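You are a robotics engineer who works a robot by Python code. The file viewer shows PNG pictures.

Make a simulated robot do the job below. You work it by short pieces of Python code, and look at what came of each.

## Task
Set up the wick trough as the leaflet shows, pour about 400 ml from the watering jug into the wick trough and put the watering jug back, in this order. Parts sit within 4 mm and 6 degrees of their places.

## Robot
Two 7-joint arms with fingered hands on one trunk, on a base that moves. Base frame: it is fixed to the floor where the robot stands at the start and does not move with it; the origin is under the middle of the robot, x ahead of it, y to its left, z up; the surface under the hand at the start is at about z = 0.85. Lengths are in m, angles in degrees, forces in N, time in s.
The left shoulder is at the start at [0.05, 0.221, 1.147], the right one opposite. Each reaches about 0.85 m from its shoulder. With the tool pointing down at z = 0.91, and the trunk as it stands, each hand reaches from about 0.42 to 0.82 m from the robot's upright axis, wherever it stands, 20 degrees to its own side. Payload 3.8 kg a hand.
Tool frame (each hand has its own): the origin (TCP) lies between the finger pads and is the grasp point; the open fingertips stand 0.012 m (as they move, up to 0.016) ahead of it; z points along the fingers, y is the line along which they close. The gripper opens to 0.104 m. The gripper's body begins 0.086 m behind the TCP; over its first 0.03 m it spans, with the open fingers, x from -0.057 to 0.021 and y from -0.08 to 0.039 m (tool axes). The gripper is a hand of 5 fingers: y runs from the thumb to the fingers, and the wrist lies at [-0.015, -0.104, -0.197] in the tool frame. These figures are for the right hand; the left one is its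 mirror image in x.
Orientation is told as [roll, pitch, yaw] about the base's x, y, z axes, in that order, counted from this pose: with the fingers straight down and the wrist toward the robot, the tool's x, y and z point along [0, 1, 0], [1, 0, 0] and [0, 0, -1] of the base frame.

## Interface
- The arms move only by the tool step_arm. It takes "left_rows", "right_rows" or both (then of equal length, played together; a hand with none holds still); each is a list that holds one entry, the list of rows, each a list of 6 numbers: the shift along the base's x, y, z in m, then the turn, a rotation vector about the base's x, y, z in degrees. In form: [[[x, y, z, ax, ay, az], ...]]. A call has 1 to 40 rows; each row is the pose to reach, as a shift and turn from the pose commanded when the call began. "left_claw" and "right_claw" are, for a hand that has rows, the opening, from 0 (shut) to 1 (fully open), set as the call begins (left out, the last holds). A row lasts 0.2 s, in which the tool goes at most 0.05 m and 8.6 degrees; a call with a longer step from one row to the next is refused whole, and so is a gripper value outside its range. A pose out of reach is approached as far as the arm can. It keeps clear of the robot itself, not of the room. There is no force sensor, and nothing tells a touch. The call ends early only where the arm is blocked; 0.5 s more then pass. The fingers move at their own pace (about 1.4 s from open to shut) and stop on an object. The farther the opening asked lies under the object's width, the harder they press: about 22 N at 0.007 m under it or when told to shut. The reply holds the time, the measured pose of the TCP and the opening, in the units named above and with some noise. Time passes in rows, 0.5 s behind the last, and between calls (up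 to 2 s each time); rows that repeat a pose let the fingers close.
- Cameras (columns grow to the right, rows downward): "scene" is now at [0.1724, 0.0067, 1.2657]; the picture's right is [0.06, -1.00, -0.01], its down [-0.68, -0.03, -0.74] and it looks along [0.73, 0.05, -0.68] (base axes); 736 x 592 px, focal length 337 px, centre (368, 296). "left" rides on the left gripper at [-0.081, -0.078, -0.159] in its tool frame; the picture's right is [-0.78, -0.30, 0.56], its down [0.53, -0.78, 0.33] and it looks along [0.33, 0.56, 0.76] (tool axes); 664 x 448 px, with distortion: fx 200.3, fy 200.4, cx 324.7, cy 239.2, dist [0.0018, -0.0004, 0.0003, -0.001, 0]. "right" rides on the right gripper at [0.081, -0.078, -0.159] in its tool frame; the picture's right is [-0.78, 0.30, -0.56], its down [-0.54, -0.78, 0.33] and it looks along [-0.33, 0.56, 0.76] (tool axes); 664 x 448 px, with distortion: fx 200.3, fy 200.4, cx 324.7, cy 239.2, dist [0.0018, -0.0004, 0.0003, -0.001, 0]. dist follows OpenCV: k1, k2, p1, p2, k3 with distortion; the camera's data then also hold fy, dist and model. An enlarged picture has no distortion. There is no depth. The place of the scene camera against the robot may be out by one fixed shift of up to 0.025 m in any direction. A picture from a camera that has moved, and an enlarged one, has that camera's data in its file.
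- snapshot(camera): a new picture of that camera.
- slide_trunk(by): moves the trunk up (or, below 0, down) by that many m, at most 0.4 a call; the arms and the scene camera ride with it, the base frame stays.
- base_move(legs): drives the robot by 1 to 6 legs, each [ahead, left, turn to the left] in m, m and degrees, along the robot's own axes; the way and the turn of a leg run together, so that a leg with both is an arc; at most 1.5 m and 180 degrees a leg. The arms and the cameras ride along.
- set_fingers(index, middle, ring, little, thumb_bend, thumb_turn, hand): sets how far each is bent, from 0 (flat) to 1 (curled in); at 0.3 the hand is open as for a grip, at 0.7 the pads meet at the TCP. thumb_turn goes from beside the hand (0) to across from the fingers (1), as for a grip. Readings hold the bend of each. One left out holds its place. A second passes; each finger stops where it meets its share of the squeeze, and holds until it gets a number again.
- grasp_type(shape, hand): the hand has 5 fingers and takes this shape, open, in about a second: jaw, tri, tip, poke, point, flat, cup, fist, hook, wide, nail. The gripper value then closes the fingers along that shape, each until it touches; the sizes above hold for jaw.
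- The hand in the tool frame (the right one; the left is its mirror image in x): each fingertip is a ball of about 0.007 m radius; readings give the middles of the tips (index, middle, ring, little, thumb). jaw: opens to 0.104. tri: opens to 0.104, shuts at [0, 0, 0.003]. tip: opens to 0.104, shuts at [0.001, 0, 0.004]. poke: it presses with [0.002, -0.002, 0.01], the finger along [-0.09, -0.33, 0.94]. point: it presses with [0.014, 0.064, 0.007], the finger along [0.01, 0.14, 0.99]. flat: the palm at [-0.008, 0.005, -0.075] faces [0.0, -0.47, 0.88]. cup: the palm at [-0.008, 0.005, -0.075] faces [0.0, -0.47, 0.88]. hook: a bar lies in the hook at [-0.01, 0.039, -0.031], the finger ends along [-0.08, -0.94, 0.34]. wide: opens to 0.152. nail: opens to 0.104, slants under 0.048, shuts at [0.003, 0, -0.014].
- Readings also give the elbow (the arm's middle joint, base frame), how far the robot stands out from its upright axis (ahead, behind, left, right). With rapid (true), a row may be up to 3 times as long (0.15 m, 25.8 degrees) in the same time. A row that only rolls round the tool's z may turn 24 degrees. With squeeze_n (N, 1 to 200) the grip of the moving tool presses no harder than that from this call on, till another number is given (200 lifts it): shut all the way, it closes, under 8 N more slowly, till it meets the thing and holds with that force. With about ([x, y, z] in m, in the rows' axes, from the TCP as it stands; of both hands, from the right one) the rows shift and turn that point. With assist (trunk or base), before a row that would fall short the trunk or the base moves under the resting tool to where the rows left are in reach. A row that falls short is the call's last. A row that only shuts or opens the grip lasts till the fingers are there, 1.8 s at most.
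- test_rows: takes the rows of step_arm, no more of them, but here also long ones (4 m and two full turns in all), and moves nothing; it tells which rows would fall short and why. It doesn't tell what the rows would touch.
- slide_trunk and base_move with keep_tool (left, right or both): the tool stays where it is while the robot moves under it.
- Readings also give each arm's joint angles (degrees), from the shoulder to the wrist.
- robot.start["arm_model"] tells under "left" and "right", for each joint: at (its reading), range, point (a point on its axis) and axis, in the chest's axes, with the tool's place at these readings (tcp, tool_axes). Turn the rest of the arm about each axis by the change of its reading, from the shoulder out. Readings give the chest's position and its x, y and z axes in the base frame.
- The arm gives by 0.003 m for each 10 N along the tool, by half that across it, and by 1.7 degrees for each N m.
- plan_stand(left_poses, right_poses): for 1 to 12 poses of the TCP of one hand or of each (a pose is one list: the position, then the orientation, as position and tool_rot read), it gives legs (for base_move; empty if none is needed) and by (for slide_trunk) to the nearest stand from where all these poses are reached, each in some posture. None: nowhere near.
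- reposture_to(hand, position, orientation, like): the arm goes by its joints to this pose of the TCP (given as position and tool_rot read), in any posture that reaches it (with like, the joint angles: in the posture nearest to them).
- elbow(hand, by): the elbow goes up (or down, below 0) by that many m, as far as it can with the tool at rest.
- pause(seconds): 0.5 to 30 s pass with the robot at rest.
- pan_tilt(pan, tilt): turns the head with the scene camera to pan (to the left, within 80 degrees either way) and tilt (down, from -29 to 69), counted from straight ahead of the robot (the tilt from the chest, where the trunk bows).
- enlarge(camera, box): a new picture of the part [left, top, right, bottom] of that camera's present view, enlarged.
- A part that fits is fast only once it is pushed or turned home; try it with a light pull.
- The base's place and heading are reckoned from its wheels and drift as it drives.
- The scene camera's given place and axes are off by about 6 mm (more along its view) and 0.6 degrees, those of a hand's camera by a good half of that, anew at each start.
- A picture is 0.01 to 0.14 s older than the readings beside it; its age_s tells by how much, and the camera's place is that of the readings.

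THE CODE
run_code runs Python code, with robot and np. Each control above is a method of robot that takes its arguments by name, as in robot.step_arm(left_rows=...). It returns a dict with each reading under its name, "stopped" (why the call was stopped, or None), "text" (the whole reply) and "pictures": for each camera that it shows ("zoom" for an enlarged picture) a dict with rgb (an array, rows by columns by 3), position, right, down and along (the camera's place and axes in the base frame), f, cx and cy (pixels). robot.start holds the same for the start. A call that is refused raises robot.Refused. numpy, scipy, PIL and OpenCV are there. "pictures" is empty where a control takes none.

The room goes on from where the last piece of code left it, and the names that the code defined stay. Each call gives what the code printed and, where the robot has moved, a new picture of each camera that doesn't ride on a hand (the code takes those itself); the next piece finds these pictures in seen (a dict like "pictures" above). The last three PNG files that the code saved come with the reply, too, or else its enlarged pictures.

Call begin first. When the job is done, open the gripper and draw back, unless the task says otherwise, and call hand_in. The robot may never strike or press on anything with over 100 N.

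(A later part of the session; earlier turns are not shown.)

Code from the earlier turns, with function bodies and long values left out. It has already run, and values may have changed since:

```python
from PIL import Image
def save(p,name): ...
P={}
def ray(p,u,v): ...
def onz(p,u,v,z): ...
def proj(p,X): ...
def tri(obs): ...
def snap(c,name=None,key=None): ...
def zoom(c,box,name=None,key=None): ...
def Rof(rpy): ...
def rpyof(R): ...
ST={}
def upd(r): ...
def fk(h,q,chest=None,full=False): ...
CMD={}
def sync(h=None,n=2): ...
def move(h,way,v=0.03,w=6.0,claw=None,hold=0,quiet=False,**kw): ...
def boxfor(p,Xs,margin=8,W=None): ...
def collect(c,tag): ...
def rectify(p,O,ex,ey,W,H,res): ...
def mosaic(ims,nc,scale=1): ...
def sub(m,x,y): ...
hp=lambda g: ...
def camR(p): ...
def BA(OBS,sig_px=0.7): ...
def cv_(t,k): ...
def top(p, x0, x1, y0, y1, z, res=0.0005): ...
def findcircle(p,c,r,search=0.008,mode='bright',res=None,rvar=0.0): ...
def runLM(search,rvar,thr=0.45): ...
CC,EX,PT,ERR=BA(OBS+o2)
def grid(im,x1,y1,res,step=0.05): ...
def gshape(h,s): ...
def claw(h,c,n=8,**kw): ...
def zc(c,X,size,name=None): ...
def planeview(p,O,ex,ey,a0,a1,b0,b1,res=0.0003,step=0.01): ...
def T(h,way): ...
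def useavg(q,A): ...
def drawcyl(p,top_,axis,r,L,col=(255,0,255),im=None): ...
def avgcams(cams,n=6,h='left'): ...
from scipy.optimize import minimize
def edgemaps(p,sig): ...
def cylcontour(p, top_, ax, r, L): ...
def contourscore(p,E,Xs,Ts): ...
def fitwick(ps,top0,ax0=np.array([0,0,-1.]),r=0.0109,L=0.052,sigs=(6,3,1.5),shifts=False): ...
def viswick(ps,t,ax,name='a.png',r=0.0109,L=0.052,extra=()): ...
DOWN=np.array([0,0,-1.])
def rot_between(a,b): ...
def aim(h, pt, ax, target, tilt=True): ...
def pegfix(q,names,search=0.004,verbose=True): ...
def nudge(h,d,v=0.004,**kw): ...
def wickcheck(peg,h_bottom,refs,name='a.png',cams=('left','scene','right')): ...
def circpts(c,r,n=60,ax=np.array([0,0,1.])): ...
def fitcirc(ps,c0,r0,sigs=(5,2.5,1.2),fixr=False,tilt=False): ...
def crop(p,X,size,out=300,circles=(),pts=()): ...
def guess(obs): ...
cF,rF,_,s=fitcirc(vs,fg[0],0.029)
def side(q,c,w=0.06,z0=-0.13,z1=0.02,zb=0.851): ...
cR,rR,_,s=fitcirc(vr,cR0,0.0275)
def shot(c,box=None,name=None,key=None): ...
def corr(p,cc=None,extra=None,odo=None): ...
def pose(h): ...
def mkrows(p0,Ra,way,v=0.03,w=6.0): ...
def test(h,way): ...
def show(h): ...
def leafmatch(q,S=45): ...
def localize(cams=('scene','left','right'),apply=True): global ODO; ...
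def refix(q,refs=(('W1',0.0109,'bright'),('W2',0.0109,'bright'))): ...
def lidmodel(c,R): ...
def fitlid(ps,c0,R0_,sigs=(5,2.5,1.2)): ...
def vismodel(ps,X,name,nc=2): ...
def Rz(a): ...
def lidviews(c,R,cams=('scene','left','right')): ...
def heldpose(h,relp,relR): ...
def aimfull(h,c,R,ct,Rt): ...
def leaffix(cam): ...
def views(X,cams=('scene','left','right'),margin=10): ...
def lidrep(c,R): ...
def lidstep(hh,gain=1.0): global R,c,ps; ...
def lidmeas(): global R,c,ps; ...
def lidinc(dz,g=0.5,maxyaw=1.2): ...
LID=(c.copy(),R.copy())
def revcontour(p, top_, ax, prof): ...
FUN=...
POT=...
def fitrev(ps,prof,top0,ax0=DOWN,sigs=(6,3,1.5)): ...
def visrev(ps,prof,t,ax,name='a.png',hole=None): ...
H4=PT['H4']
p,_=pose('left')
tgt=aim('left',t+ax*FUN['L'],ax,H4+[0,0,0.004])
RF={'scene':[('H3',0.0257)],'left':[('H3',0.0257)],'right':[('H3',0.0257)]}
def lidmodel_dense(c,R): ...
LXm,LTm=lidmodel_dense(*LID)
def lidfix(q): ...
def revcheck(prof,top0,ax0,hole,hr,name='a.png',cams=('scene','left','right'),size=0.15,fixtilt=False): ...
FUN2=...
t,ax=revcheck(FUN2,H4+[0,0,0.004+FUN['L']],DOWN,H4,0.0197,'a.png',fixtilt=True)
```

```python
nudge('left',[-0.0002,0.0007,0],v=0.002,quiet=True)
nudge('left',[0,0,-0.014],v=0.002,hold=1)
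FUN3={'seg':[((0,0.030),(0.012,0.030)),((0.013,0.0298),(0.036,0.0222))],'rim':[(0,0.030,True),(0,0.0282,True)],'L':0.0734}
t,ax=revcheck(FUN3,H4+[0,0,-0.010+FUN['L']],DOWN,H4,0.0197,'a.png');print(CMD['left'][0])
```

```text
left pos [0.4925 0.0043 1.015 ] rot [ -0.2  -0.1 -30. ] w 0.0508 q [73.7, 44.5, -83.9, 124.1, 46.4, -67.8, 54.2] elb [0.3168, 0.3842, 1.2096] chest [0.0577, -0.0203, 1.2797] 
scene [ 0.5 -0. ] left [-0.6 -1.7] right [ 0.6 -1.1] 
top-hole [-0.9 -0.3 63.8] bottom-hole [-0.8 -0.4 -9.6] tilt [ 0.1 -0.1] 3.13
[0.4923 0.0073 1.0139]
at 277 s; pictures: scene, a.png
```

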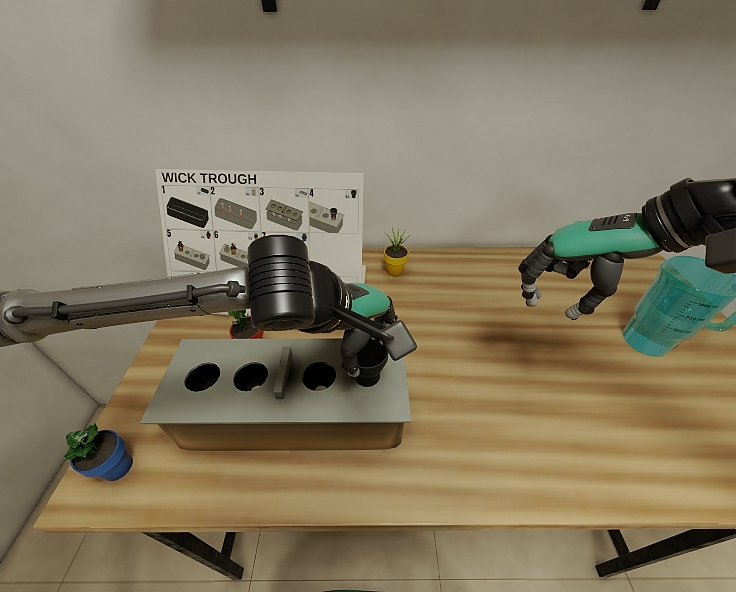

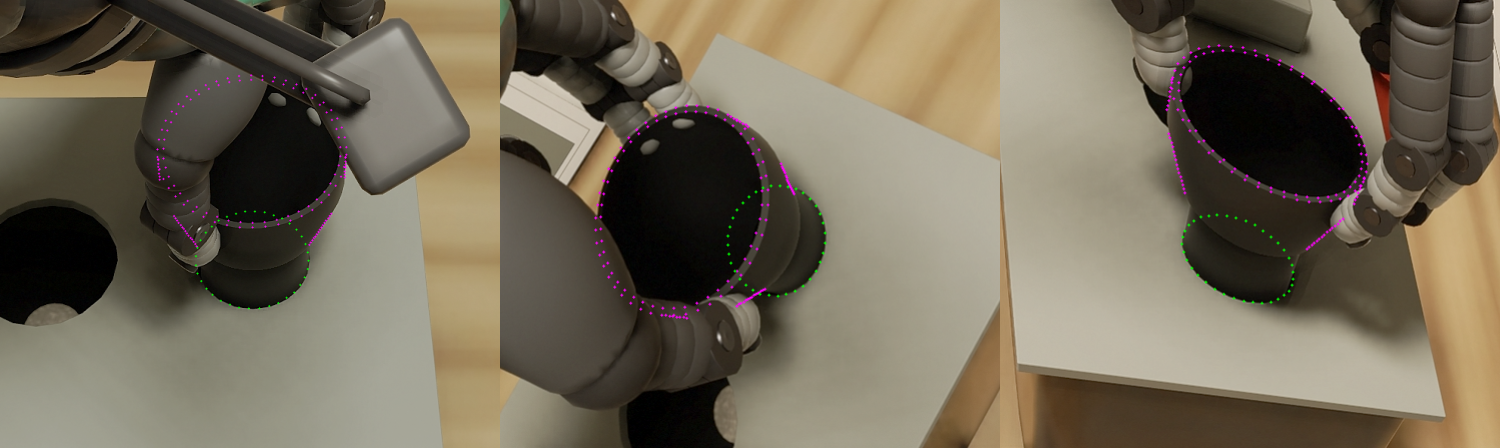

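```python
nudge('left',[0.0005,0.0002,-0.017],v=0.003,hold=1,quiet=True)
t,ax=revcheck(FUN3,t+[0,0,-0.017],DOWN,H4,0.0197,'a.png')
for i in range(4):
    z0=t[2]
    nudge('left',[0,0,-0.003],v=0.0015,hold=1,quiet=True)
    t,ax=revcheck(FUN3,t+[0,0,-0.002],DOWN,H4,0.0197,'a.png'); print('lag',(pose('left')[0]-CMD['left'][0])[2])
    if z0-t[2]<0.0015: break
```

```text
scene [ 0.5 -0.2] left [ 0.4 -0.6] right [ 0.6 -1. ] 
top-hole [ 0.1  0.3 46.7] bottom-hole [  0.4  -0.4 -26.7] tilt [ 0.3 -0.5] 2.85
scene [ 0.4 -0.2] left [ 0.2 -1.7] right [ 0.5 -1.1] 
top-hole [ 0.3 -0.2 43.2] bottom-hole [  0.8  -1.  -30.2] tilt [ 0.4 -0.6] 2.85
lag -5.473308973158453e-05
scene [ 0.5 -0.2] left [ 0.7 -1.4] right [ 0.6 -1. ] 
top-hole [-0.2  0.2 41. ] bottom-hole [  0.3   0.  -32.4] tilt [ 0.4 -0.1] 2.64
lag 0.0006452669102684494
scene [ 0.6 -0.3] left [ 0.8 -1.6] right [ 0.6 -1.1] 
top-hole [ 0.3  0.1 37.6] bottom-hole [  0.6   0.2 -35.8] tilt [0.2 0.1] 2.74
lag 0.00024526691026838243
scene [ 0.5 -0.4] left [ 0.3 -1.6] right [ 0.5 -1.2] 
top-hole [-0.4  0.4 34.2] bottom-hole [  0.1   0.2 -39.2] tilt [ 0.4 -0.1] 2.64
lag -0.0002547330897315625
at 282 s; pictures: scene, a.png
```

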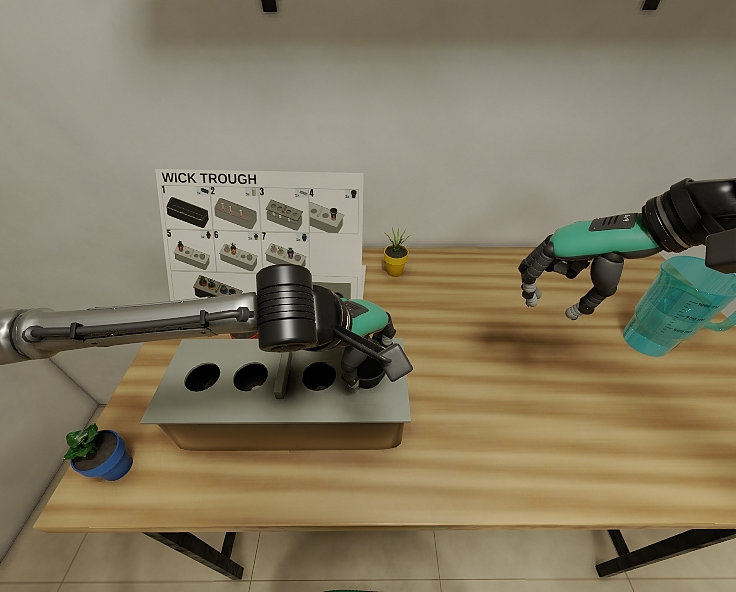

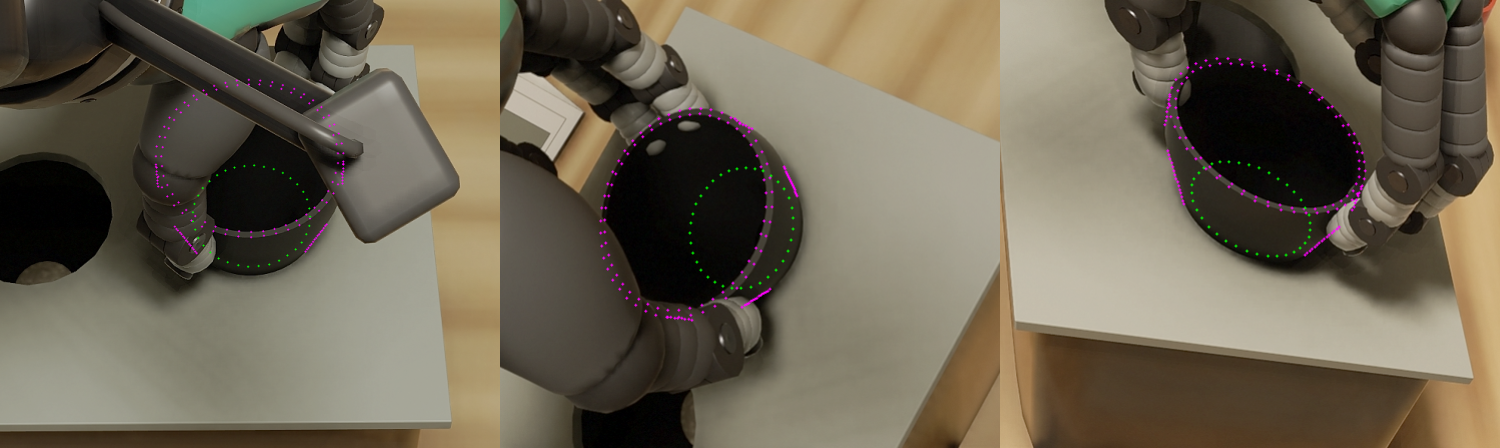

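```python
for i in range(3):
    z0=t[2]
    nudge('left',[0,0,-0.0025],v=0.0015,hold=1,quiet=True)
    t,ax=revcheck(FUN3,t+[0,0,-0.001],DOWN,H4,0.0197,'a.png'); print('lag',(pose('left')[0]-CMD['left'][0])[2])
    if z0-t[2]<0.001: break
```

```text
scene [ 0.5 -0.3] left [ 0.4 -1.7] right [ 0.6 -1.1] 
top-hole [ 0.  -0.2 34.2] bottom-hole [ -0.1  -0.8 -39.2] tilt [-0.1 -0.5] 2.69
lag 0.0017452669102683283
at 283 s; pictures: scene, a.png
```

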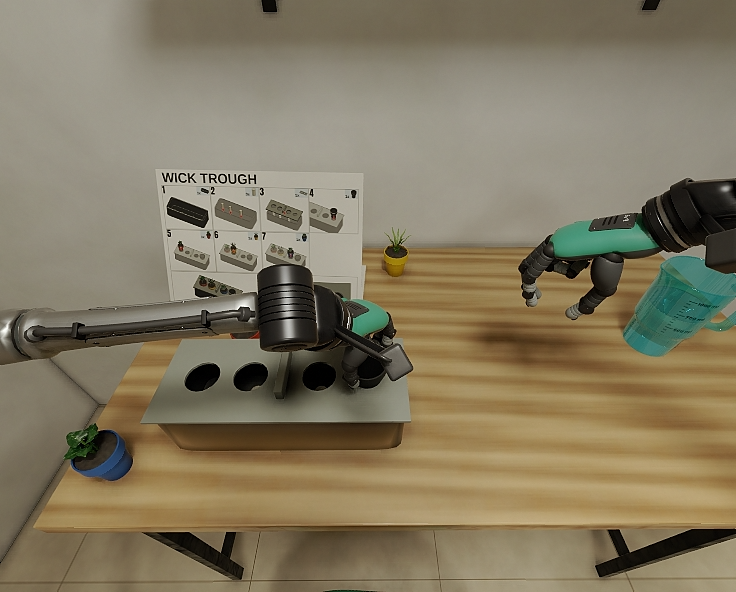

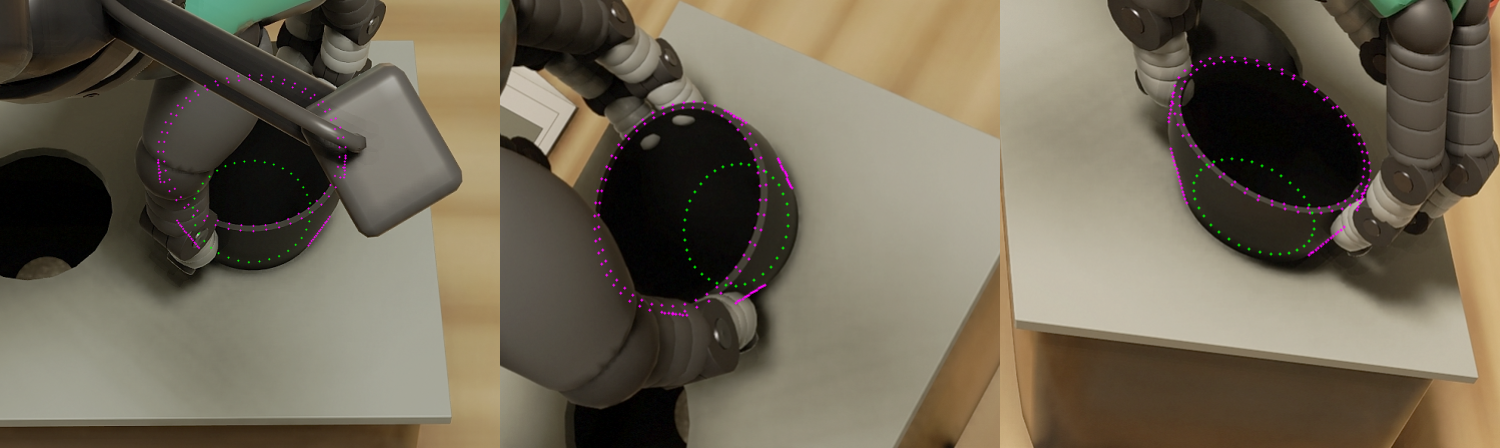

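```python
nudge('left',[0,0,0.0018],v=0.002,quiet=True)
claw('left',0.75,n=6)
nudge('left',[0,0,0.03],v=0.008,quiet=True)
move('left',[(CMD['left'][0]+[0,0,0.06],CMD['left'][1]),([cR[0],cR[1],1.06],[0,0,-65])],v=0.03)
upd(robot.pan_tilt(pan=15,tilt=42))
t,ax=revcheck(FUN3,H4+[0,0,0.034],DOWN,H4,0.0197,'a.png',cams=('scene','right','left')); FT=t.copy()
r=upd(robot.set_fingers(hand='left',ring=0.36,little=0.36)); print(ST['left_bend'],ST['left_fingertips'])
qL=zc('left',cR,0.2,'b.png')
X,r_,s,vis=findcircle(qL,np.r_[cR[:2],0.9127],0.0293,0.006,'red'); print(X,cR,s,X-pose('left')[0])
qS=zc('scene',cR,0.14); cR2,r_,_,s=fitcirc([zc('left',cR,0.12),qS,zc('right',cR,0.14)],np.r_[cR[:2],0.9127],0.0273); print(cR2,r_,s)
Image.fromarray(mosaic([crop(q,cR2,0.13,circles=[(cR2,r_)]) for q in [qL,qS,zc('right',cR,0.14)]],3)).save('c.png')
```

```text
left w 0.0792 bend [0.4, 0.4, 0.95, 0.96, 0.39, 0.99] tips [[-0.008, 0.0463, 0.0042], [0.0077, 0.0458, 0.0032], [0.0239, -0.0069, -0.055], [0.036, -0.0082, -0.0624], [0.0003, -0.0465, 0.0036]] 
left pos [0.6158 0.24   1.0587] rot [ -0.5  -0.2 -65.1] w 0.0792 q [75.5, 58.1, -70.5, 81.9, 107.5, -67.9, -47.5] elb [0.2714, 0.4365, 1.238] chest [0.0584, -0.0187, 1.2796] 
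scene [ 0.6 -0.5] right [ 0.6 -1.3] left [-1.2 -1.3] 
top-hole [ 0.2 -0.2 34.1] bottom-hole [ -0.1  -0.2 -39.3] tilt [-0.2  0. ] 4.98
[0.4, 0.4, 0.87, 0.88, 0.39, 0.99] [[-0.008, 0.0463, 0.0042], [0.0077, 0.0458, 0.0032], [0.0275, -0.0052, -0.0419], [0.0378, -0.0072, -0.0504], [0.0003, -0.0465, 0.0036]]
[0.6142 0.2414 0.9127] [0.6164 0.2413 0.9102] 0.5212120413780212 [-0.0012  0.0018 -0.146 ]
[0.6134 0.2417 0.9147] 0.02717077503763735 3.7120111607563095
at 292 s; pictures: scene, a.png, b.png, c.png
```

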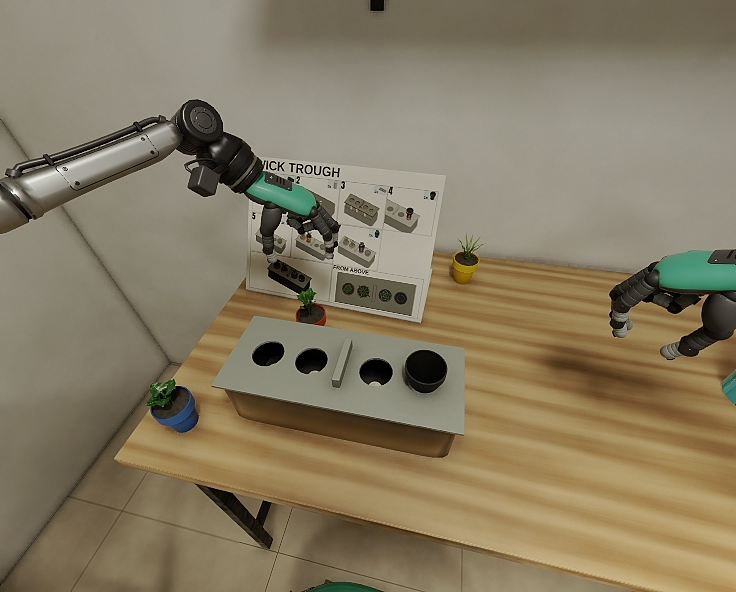

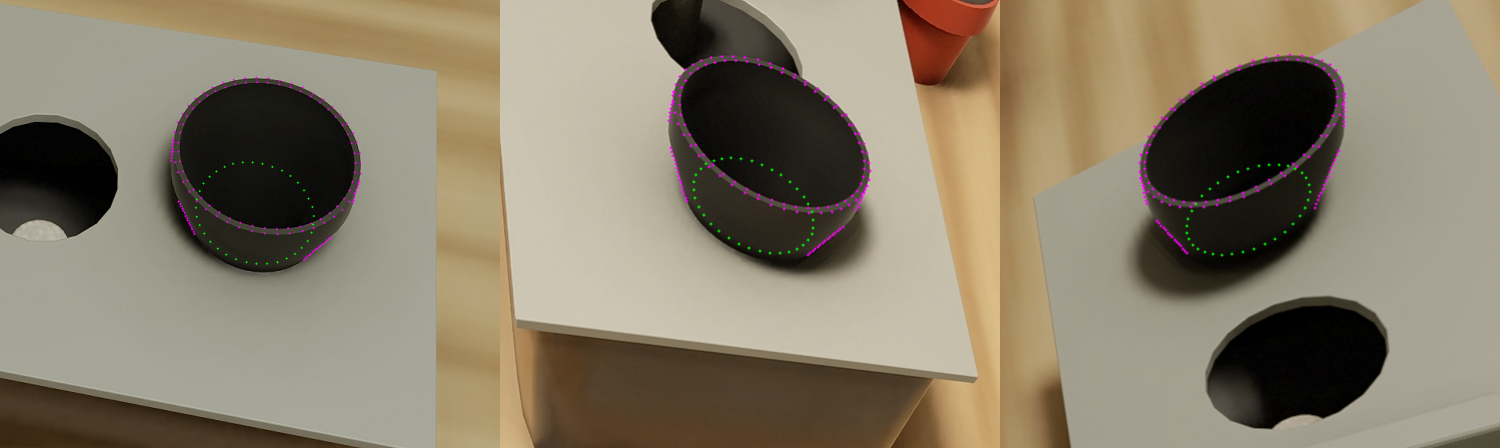

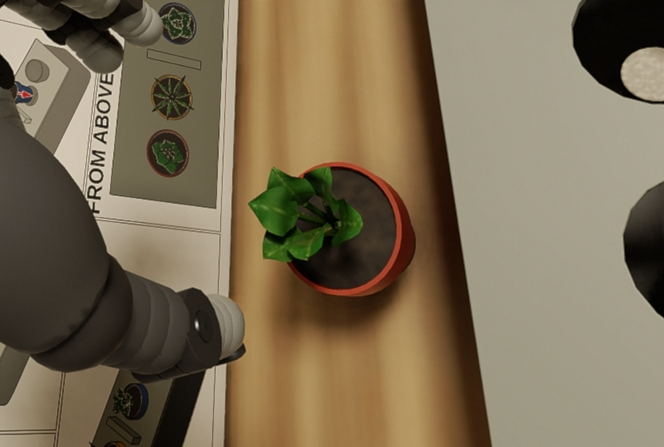

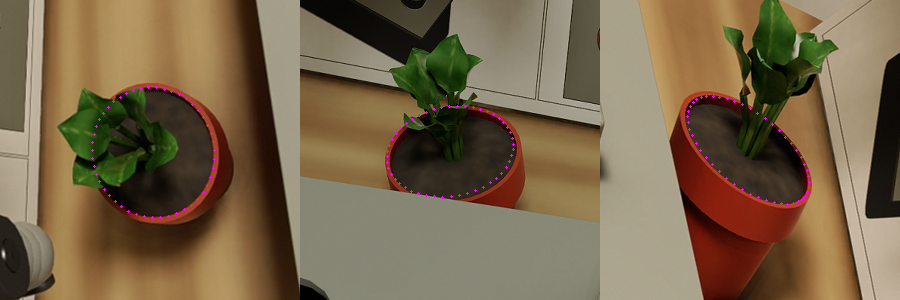

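```python
upd(robot.pause(seconds=1.5)); print(ST['left_bend'])
r=upd(robot.set_fingers(hand='left',ring=0.36,little=0.36)); print(r['text'][:900])
upd(robot.pause(seconds=1.5)); print(ST['left_bend'],ST['left_fingertips'])
zc('scene',pose('left')[0]+[0,0,0.03],0.2,'a.png')
```

```text
[0.4, 0.4, 0.75, 0.78, 0.39, 0.99]
clock: 294.9
left_position: [0.6149, 0.2381, 1.0588]
left_tool_rot: [-0.3, 0.0, -65.2]
left_width: 0.0788
left_shape: fingers
left_bend: [0.4, 0.4, 0.62, 0.74, 0.41, 0.99]
left_fingertips: [[-0.008, 0.0463, 0.0042], [0.0077, 0.0458, 0.0032], [0.0271, 0.0264, -0.013], [0.0387, 0.0097, -0.0266], [0.0003, -0.0465, 0.0036]]
left_joint angles: [75.6, 58.2, -70.6, 82.1, 107.3, -67.8, -47.2]
left_elbow: [0.2714, 0.4365, 1.238]
right_position: [0.5297, -0.2397, 1.0814]
right_tool_rot: [0.2, -0.2, 55.0]
right_width: 0.0342
right_shape: tri
right_bend: [0.57, 0.57, 0.95, 0.96, 0.56, 1.0]
right_fingertips: [[0.0099, 0.0235, 0.0046], [-0.0086, 0.0239, 0.0041], [-0.0249, -0.007, -0.0551], [-0.0359, -0.0087, -0.0622], [0.0, -0.0248, 0.0025]]
right_joint angles: [71.0, 73.1, -66.5, 112.2, 98.0, -60.2, -20.1]
right_elbow: [0.2048, -0.512, 1.2496]
trunk travel left (down, up): [-0.35, 0.107]
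robot x, y, 
[0.4, 0.4, 0.52, 0.7, 0.4, 0.99] [[-0.008, 0.0463, 0.0042], [0.0077, 0.0458, 0.0032], [0.0272, 0.0338, -0.0055], [0.0382, 0.0166, -0.0203], [0.0003, -0.0465, 0.0036]]
at 296 s; pictures: scene, a.png
```

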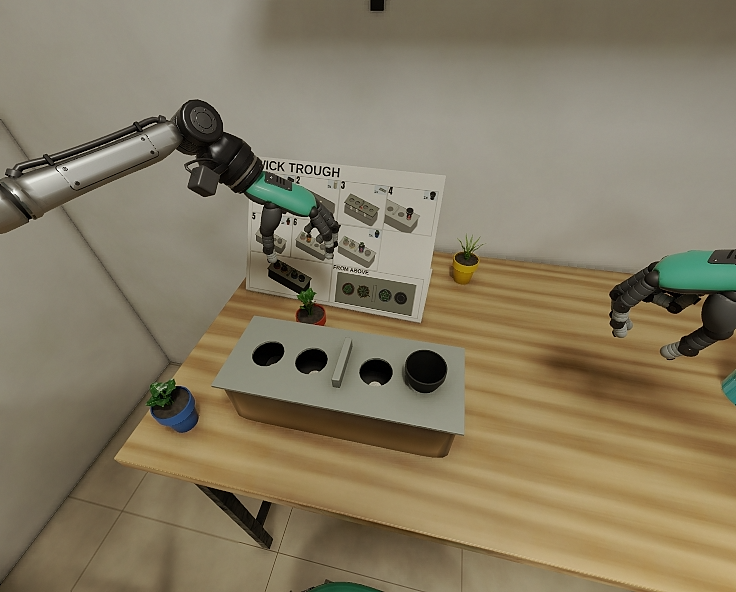

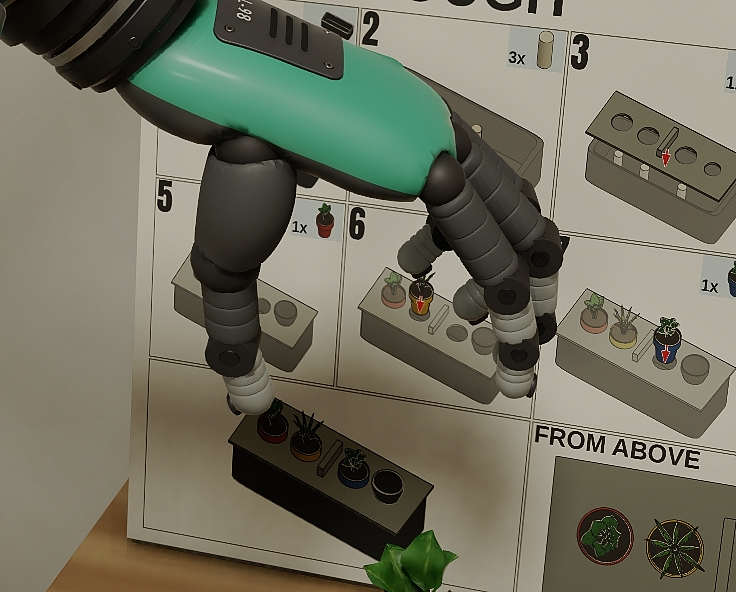

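```python
claw_=None
upd(robot.step_arm(left_rows=[[[0,0,0,0,0,0]]],squeeze_n=200))
upd(robot.set_fingers(hand='left',ring=0.36,little=0.36)); upd(robot.pause(seconds=1.5)); print(ST['left_bend'],ST['left_fingertips'])
cRr=np.array([0.6142,0.2414,0.9127])
move('left',([cRr[0],cRr[1],0.985],[0,0,-65]),v=0.02,quiet=True)
move('left',([cRr[0],cRr[1],0.945],[0,0,-65]),v=0.01,hold=1)
qL=zc('left',cRr+[0,0,0.02],0.2,'a.png'); zc('scene',cRr+[0,0,0.05],0.2,'b.png'); zc('right',cRr+[0,0,0.05],0.2,'c.png')
X,r_,s,vis=findcircle(zc('left',cRr,0.12),cRr,0.0293,0.006,'red'); print(X,s,X-pose('left')[0])
```

```text
[0.4, 0.4, 0.36, 0.36, 0.39, 0.99] [[-0.008, 0.0463, 0.0042], [0.0077, 0.0458, 0.0032], [0.0272, 0.0525, 0.0001], [0.0431, 0.0507, -0.0156], [0.0003, -0.0465, 0.0036]]
left pos [0.6136 0.2393 0.9444] rot [  0.1  -0.1 -65.1] w 0.079 q [65.1, 55.6, -73.5, 77.5, 106.9, -56.5, -55.7] elb [0.2717, 0.4273, 1.2011] chest [0.0577, -0.019, 1.2797] 
[0.6141 0.24   0.9127] 0.5617812871932983 [ 0.0005  0.0007 -0.0317]
at 302 s; pictures: scene, a.png, b.png, c.png
```

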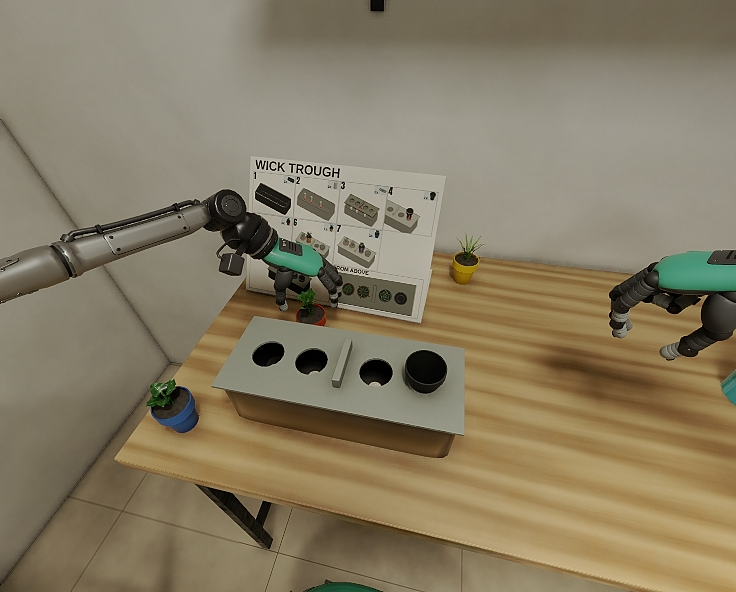

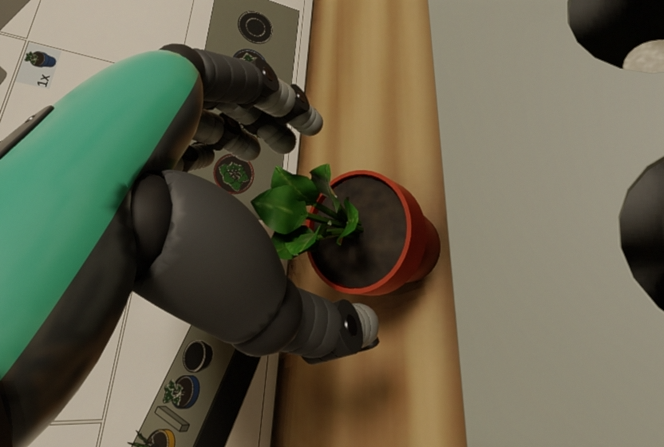

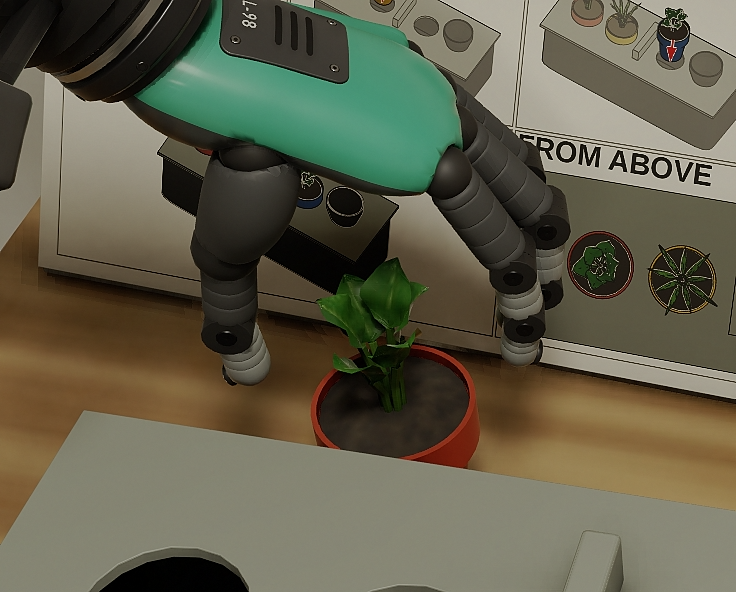

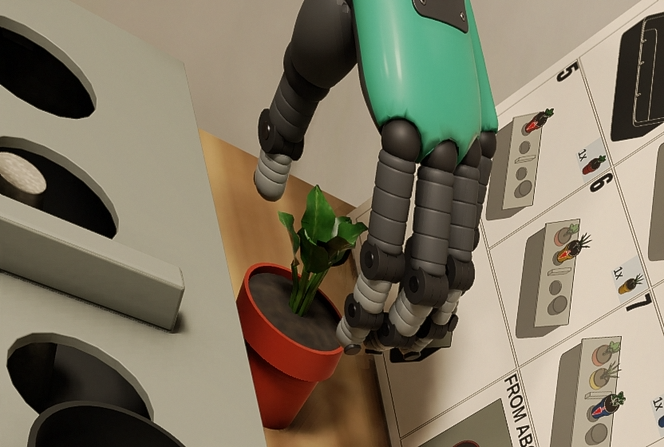

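```python
def fingers(h,b,n=1.0):
    r=upd(robot.set_fingers(hand=h,index=b,middle=b,thumb_bend=b))
    if n: upd(robot.pause(seconds=n))
    print(h,'w',ST[h+'_width'],ST[h+'_bend'],ST[h+'_fingertips'])
nudge('left',[0.0004,0.0006,-0.034],v=0.007,squeeze_n=18)
fingers('left',0.45,0)
fingers('left',0.62)
zc('left',cRr,0.15,'a.png')
nudge('left',[0,0,0.02],v=0.005,hold=1)
print(ST['left_width'],ST['left_fingertips'])
zc('left',cRr+[0,0,0.02],0.15,'b.png');zc('right',cRr+[0,0,0.02],0.2,'c.png')
```

```text
left pos [0.6133 0.2402 0.9111] rot [  0.1  -0.1 -65.2] w 0.079 q [61.7, 53.3, -73.3, 73.9, 107.1, -54.3, -59.1] elb [0.2746, 0.4189, 1.1864] chest [0.0577, -0.019, 1.2797] 
left w 0.0657 [0.45, 0.44, 0.36, 0.36, 0.44, 0.99] [[-0.0053, 0.0399, 0.0048], [0.0105, 0.04, 0.003], [0.0272, 0.0525, 0.0001], [0.0431, 0.0507, -0.0156], [-0.0011, -0.0406, 0.0035]]
left w 0.0528 [0.46, 0.47, 0.36, 0.36, 0.6, 0.99] [[-0.0078, 0.0372, 0.0052], [0.0109, 0.0355, 0.0064], [0.0272, 0.0525, 0.0001], [0.0431, 0.0507, -0.0156], [-0.0031, -0.0308, 0.0055]]
left pos [0.615  0.2388 0.9329] rot [  0.2   0.  -65.1] w 0.0528 q [63.2, 54.5, -72.6, 75.8, 106.5, -55.9, -57.0] elb [0.2707, 0.4232, 1.1947] chest [0.0577, -0.019, 1.2797] 
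0.0528 [[-0.0078, 0.0372, 0.0052], [0.0109, 0.0355, 0.0064], [0.0272, 0.0525, 0.0001], [0.0431, 0.0507, -0.0156], [-0.0028, -0.0303, 0.005]]
at 308 s; pictures: scene, a.png, b.png, c.png
```

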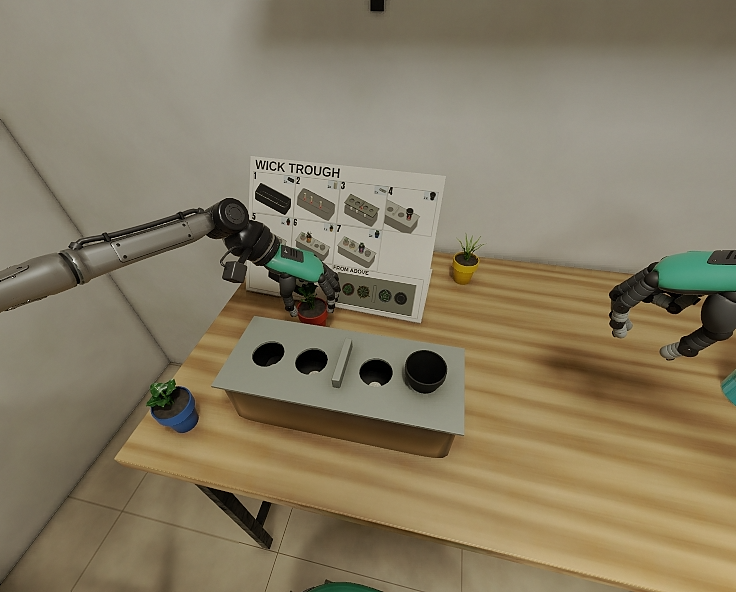

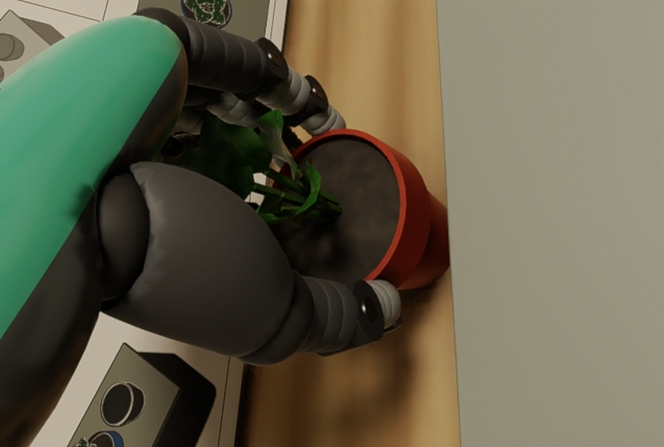

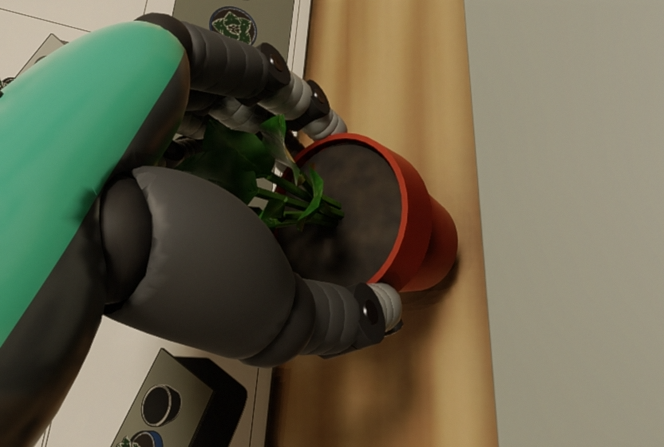

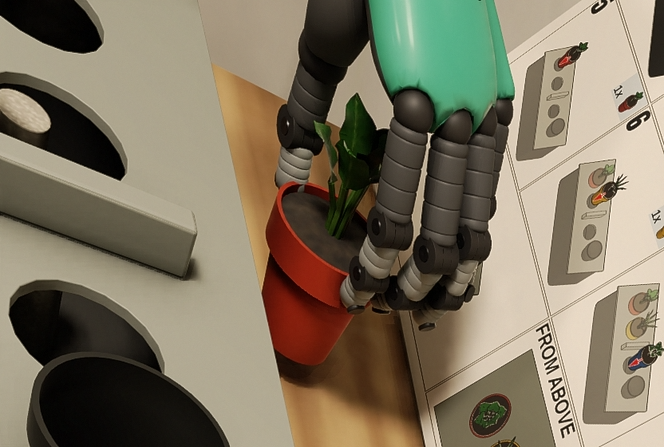

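```python
H1=PT['H1']
p,R_=CMD['left']
move('left',[(p+[0,0,0.12],R_),([H1[0],H1[1],1.05],[0,0,-35]),([H1[0],H1[1],1.035],[0,0,-35])],v=0.018,w=4,hold=1)
print(ST['left_width'],ST['left_fingertips'])
move('right',([0.53,-0.03,1.1],[0,0,65]),v=0.04,w=8)
upd(robot.pan_tilt(pan=28,tilt=42))
p,_=pose('left')
t,ax=revcheck(POT,p+[0.002,-0.002,0.002],DOWN,H1,0.0257,'a.png')
```

```text
left pos [0.4803 0.2519 1.0359] rot [ -0.1   0.1 -35.2] w 0.0527 q [68.5, 90.6, -75.1, 127.1, 83.9, -46.2, 2.2] elb [0.1239, 0.4971, 1.2765] chest [0.0582, -0.0194, 1.2786] 
0.0527 [[-0.0078, 0.0372, 0.0052], [0.0109, 0.0355, 0.0064], [0.0272, 0.0525, 0.0001], [0.0431, 0.0507, -0.0156], [-0.0028, -0.0303, 0.005]]
right pos [ 0.5302 -0.0284  1.1014] rot [-0.3  0.  65. ] w 0.0346 q [78.0, 40.4, -70.7, 107.5, 83.0, -65.8, -0.5] elb [0.3316, -0.4091, 1.2293] chest [0.0568, -0.019, 1.2787] 
scene [ 0.8 -0.2] left [ 0.1 -1.3] right [-0.   0.2] 
top-hole [ 2.1 -5.1 79.8] bottom-hole [ 1.9 -5.8 18.1] tilt [-0.1 -0.6] 3.72
at 314 s; pictures: scene, a.png
```

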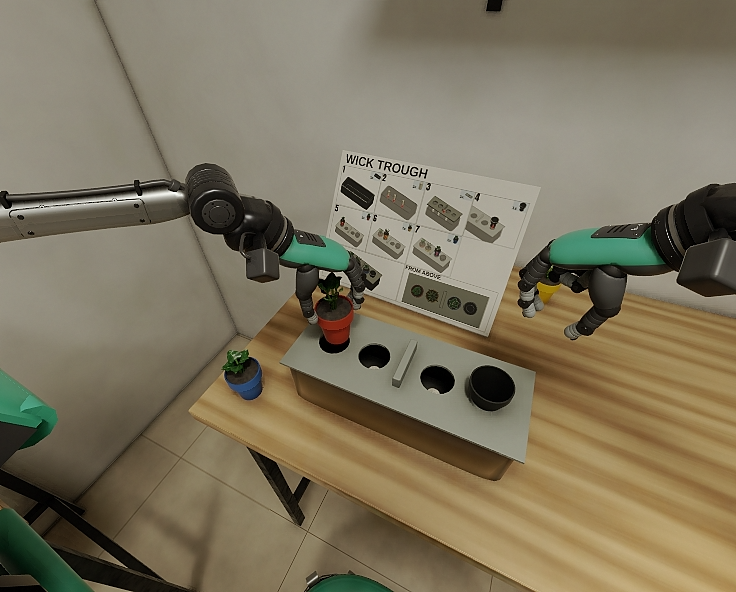

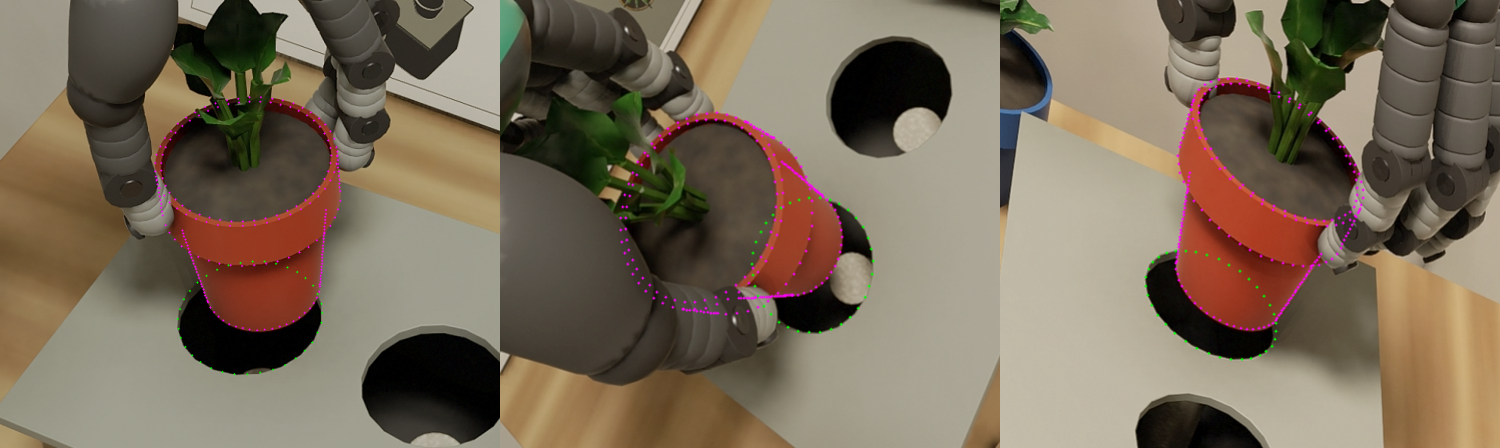

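```python
POT2={'seg':[((0,0.0293),(0.018,0.0293))],'rim':[(0,0.0293,True),(0,0.0273,True),(0.0185,0.0293,False)],'L':0.0617}
def potdown(h,t,ax,Hh,cams=('scene','left','right')):
    tgt=aim(h,t,ax,Hh+[0,0,0.045])
    move(h,[(tgt[0]+[0,0,0.025],tgt[1]),tgt],v=0.005,w=2,hold=1,quiet=True)
    t,ax=revcheck(POT2,Hh+[0,0,0.045],DOWN,Hh,0.0257,'a.png',cams=cams)
    if np.linalg.norm((t-Hh)[:2])>0.003 or abs((t-Hh)[2]-0.045)>0.003 or np.degrees(np.linalg.norm(ax[:2]))>3: print('check!'); return t,ax
    tgt=aim(h,t,ax,Hh+[0,0,0.0225],tilt=False)
    move(h,[(tgt[0]+[0,0,0.018],tgt[1]),tgt],v=0.003,w=2,hold=1,quiet=True)
    return revcheck(POT2,Hh+[0,0,0.0225],DOWN,Hh,0.0257,'a.png',cams=cams)
t,ax=potdown('left',t,ax,H1)
```

```text
scene [ 0.7 -0.1] left [ 0.1 -1.1] right [-0.1  0.1] 
top-hole [ 0.3  0.2 46.1] bottom-hole [  0.8   0.9 -15.6] tilt [0.4 0.7] 3.59
scene [ 0.7 -0.1] left [ 0.4 -0.9] right [-0.   0.4] 
top-hole [ 0.2 -0.1 22.1] bottom-hole [  0.7   0.5 -39.6] tilt [0.5 0.6] 3.46
at 318 s; pictures: scene, a.png
```

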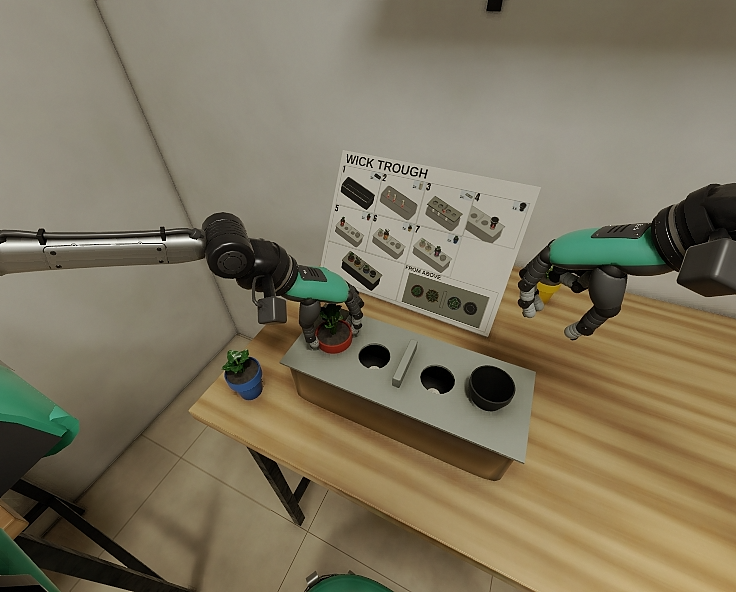

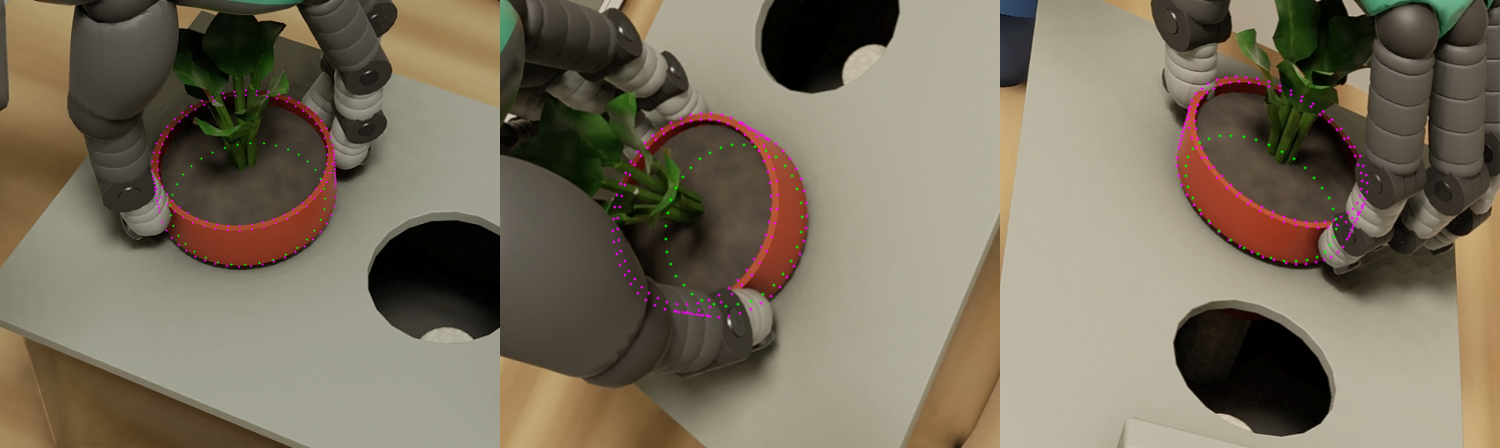

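```python
nudge('left',[0,0,-0.0045],v=0.0015,hold=1,quiet=True)
t,ax=revcheck(POT2,H1+[0,0,0.0185],DOWN,H1,0.0257,'b.png'); print('lag',(pose('left')[0]-CMD['left'][0])[2])
fingers('left',0.39,1.0)
t,ax=revcheck(POT2,H1+[0,0,0.0185],DOWN,H1,0.0257,'a.png')
```

```text
scene [ 0.7 -0.1] left [ 0.1 -1.4] right [-0.1  0.4] 
top-hole [-0.1 -0.3 18.3] bottom-hole [  0.2   0.2 -43.4] tilt [0.2 0.5] 3.68
lag 0.0006127645313146468
left w 0.0811 [0.39, 0.39, 0.36, 0.36, 0.4, 0.99] [[-0.006, 0.0468, 0.0048], [0.0109, 0.0466, 0.0039], [0.0272, 0.0525, 0.0001], [0.0431, 0.0507, -0.0156], [0.0027, -0.0473, 0.0029]]
scene [ 0.7 -0.1] left [-0.3 -1.4] right [-0.   0.4] 
top-hole [ 0.7 -0.5 18.3] bottom-hole [  1.   -0.3 -43.4] tilt [0.2 0.1] 4.57
at 321 s; pictures: scene, b.png, a.png
```

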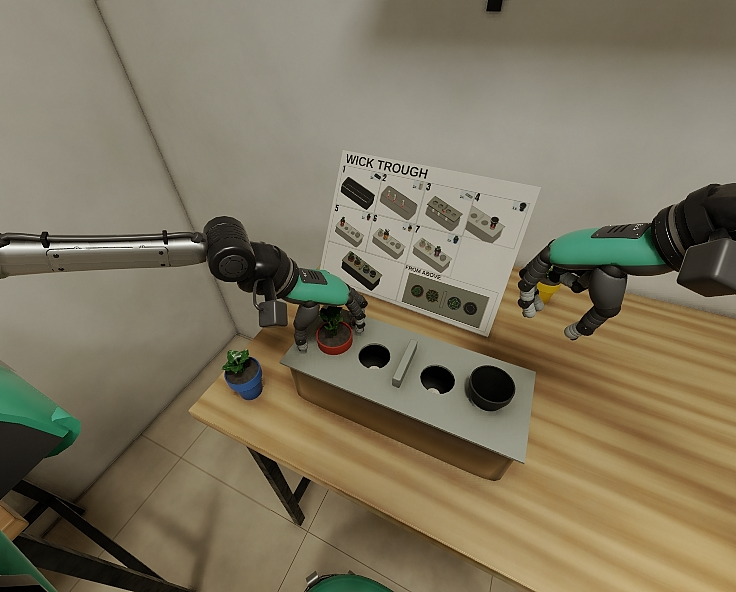

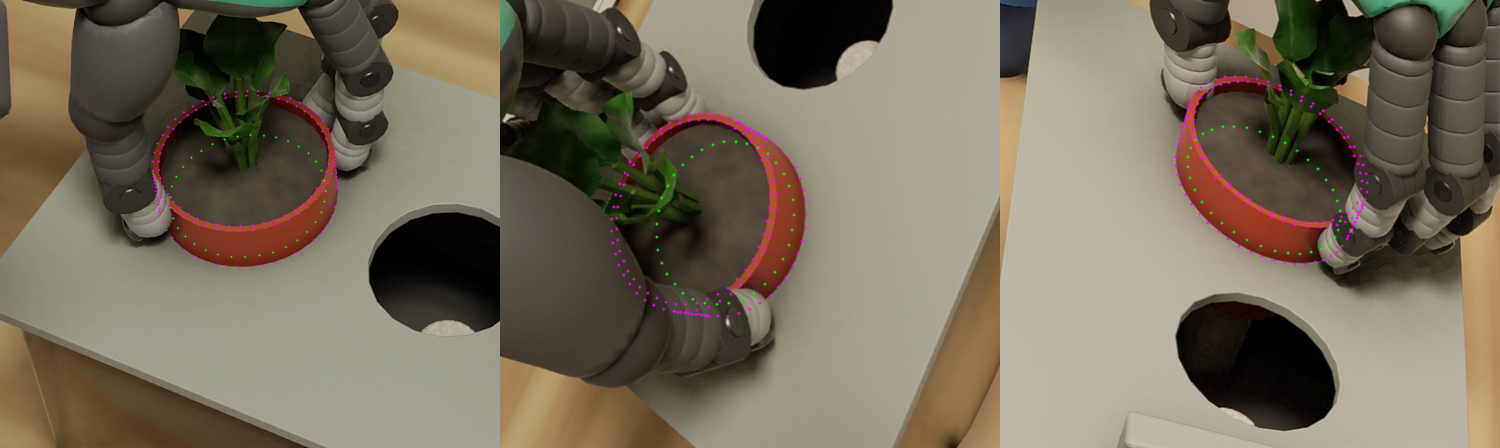

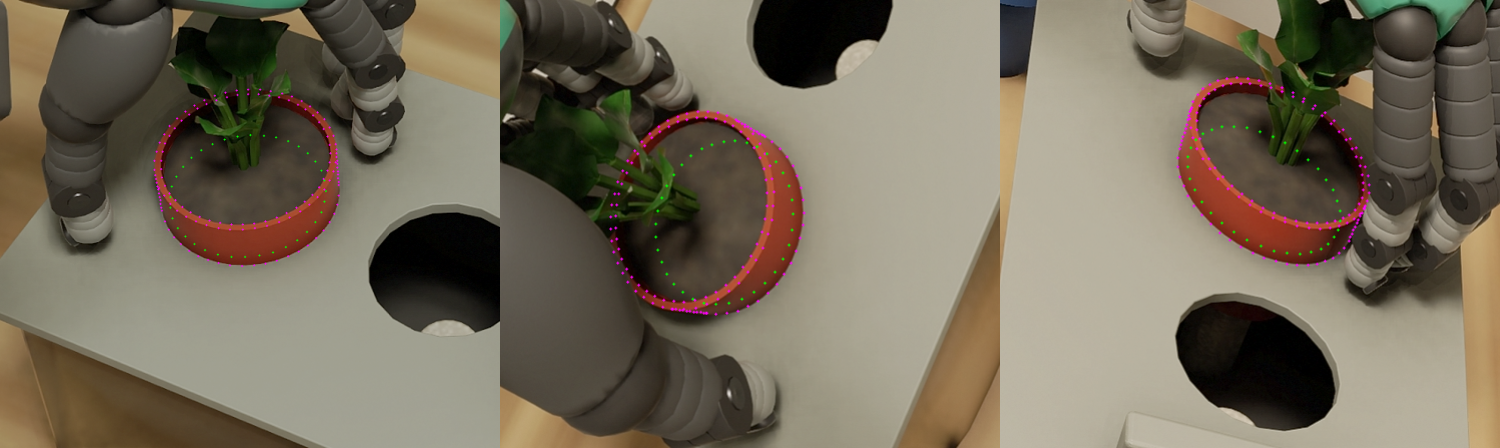

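```python
nudge('left',[0,0,0.07],v=0.01,quiet=True,squeeze_n=200)
nudge('left',[0,0,0.07],v=0.025,quiet=True)
move('right',([0.52,-0.22,1.12],[0,0,40]),v=0.04,w=8)
print(T('left',[([0.50,0.42,1.12],[0,0,-60]),([0.50,0.42,1.12],[0,0,-100])])[:200])
move('left',([0.50,0.42,1.14],[0,0,-100]),v=0.04,w=8)
upd(robot.pan_tilt(pan=0,tilt=25))
q=corr(shot('left',None,'a.png'))
im=planeview(q,np.array([0,-0.018,0]),np.array([1.,0,0]),DOWN,-0.2,0.6,-1.3,-0.2,res=0.0016,step=0.1); Image.fromarray(im).save('b.png')
qs=corr(shot('scene',None,'c.png'))
print(tri([(corr(dict(P['sU'],cam='scene')),289,417),(corr(dict(P['s1'],cam='scene')),355,41),(corr(dict(P['l1'],cam='left')),271,101)]))
for u,v in [(56,72),(350,95),(735,120)]: print(onz(corr(dict(P['z1c'],cam='scene')),u,v,0.851))
print(robot.plan_stand(right_poses=[[0.87,-0.0475,0.91,0,0,30],[0.87,-0.0475,1.03,0,0,30]])['text'])
```

```text
right pos [ 0.5189 -0.2197  1.1212] rot [ 0.   0.  39.9] w 0.0346 q [74.4, 73.6, -63.7, 121.3, 86.2, -63.9, 7.2] elb [0.2072, -0.5118, 1.2535] chest [0.0589, -0.0187, 1.2782] 
every row is in reach
left fingertips at the last pose, as now bent (base frame): [[0.486, 0.373, 1.117], [0.503, 0.371, 1.118], [0.518, 0.363, 1.122], [0.534, 0.361, 1.138], [0.51, 0.466, 1.119]]
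left pos [0.5002 0.4187 1.1408] rot [  0.    0.2 -99.8] w 0.0807 q [81.6, 72.1, -65.9, 70.9, 120.0, -107.5, -92.6] elb [0.2122, 0.4678, 1.2656] chest [0.056, -0.0188, 1.2795] 
(array([0.9851, 0.1999, 1.3455]), [0.0028668285279626737, 0.0011475967217594708, 0.0030383950599219465])
[0.9606 0.0248 0.851 ]
[ 0.9726 -0.283   0.851 ]
[ 0.9962 -0.6637  0.851 ]
legs: [[0.075, 0.0, 0.0], [0.0, 0.0, 30.0]]
by: -0.1
at 330 s; pictures: scene, a.png, b.png, c.png
```

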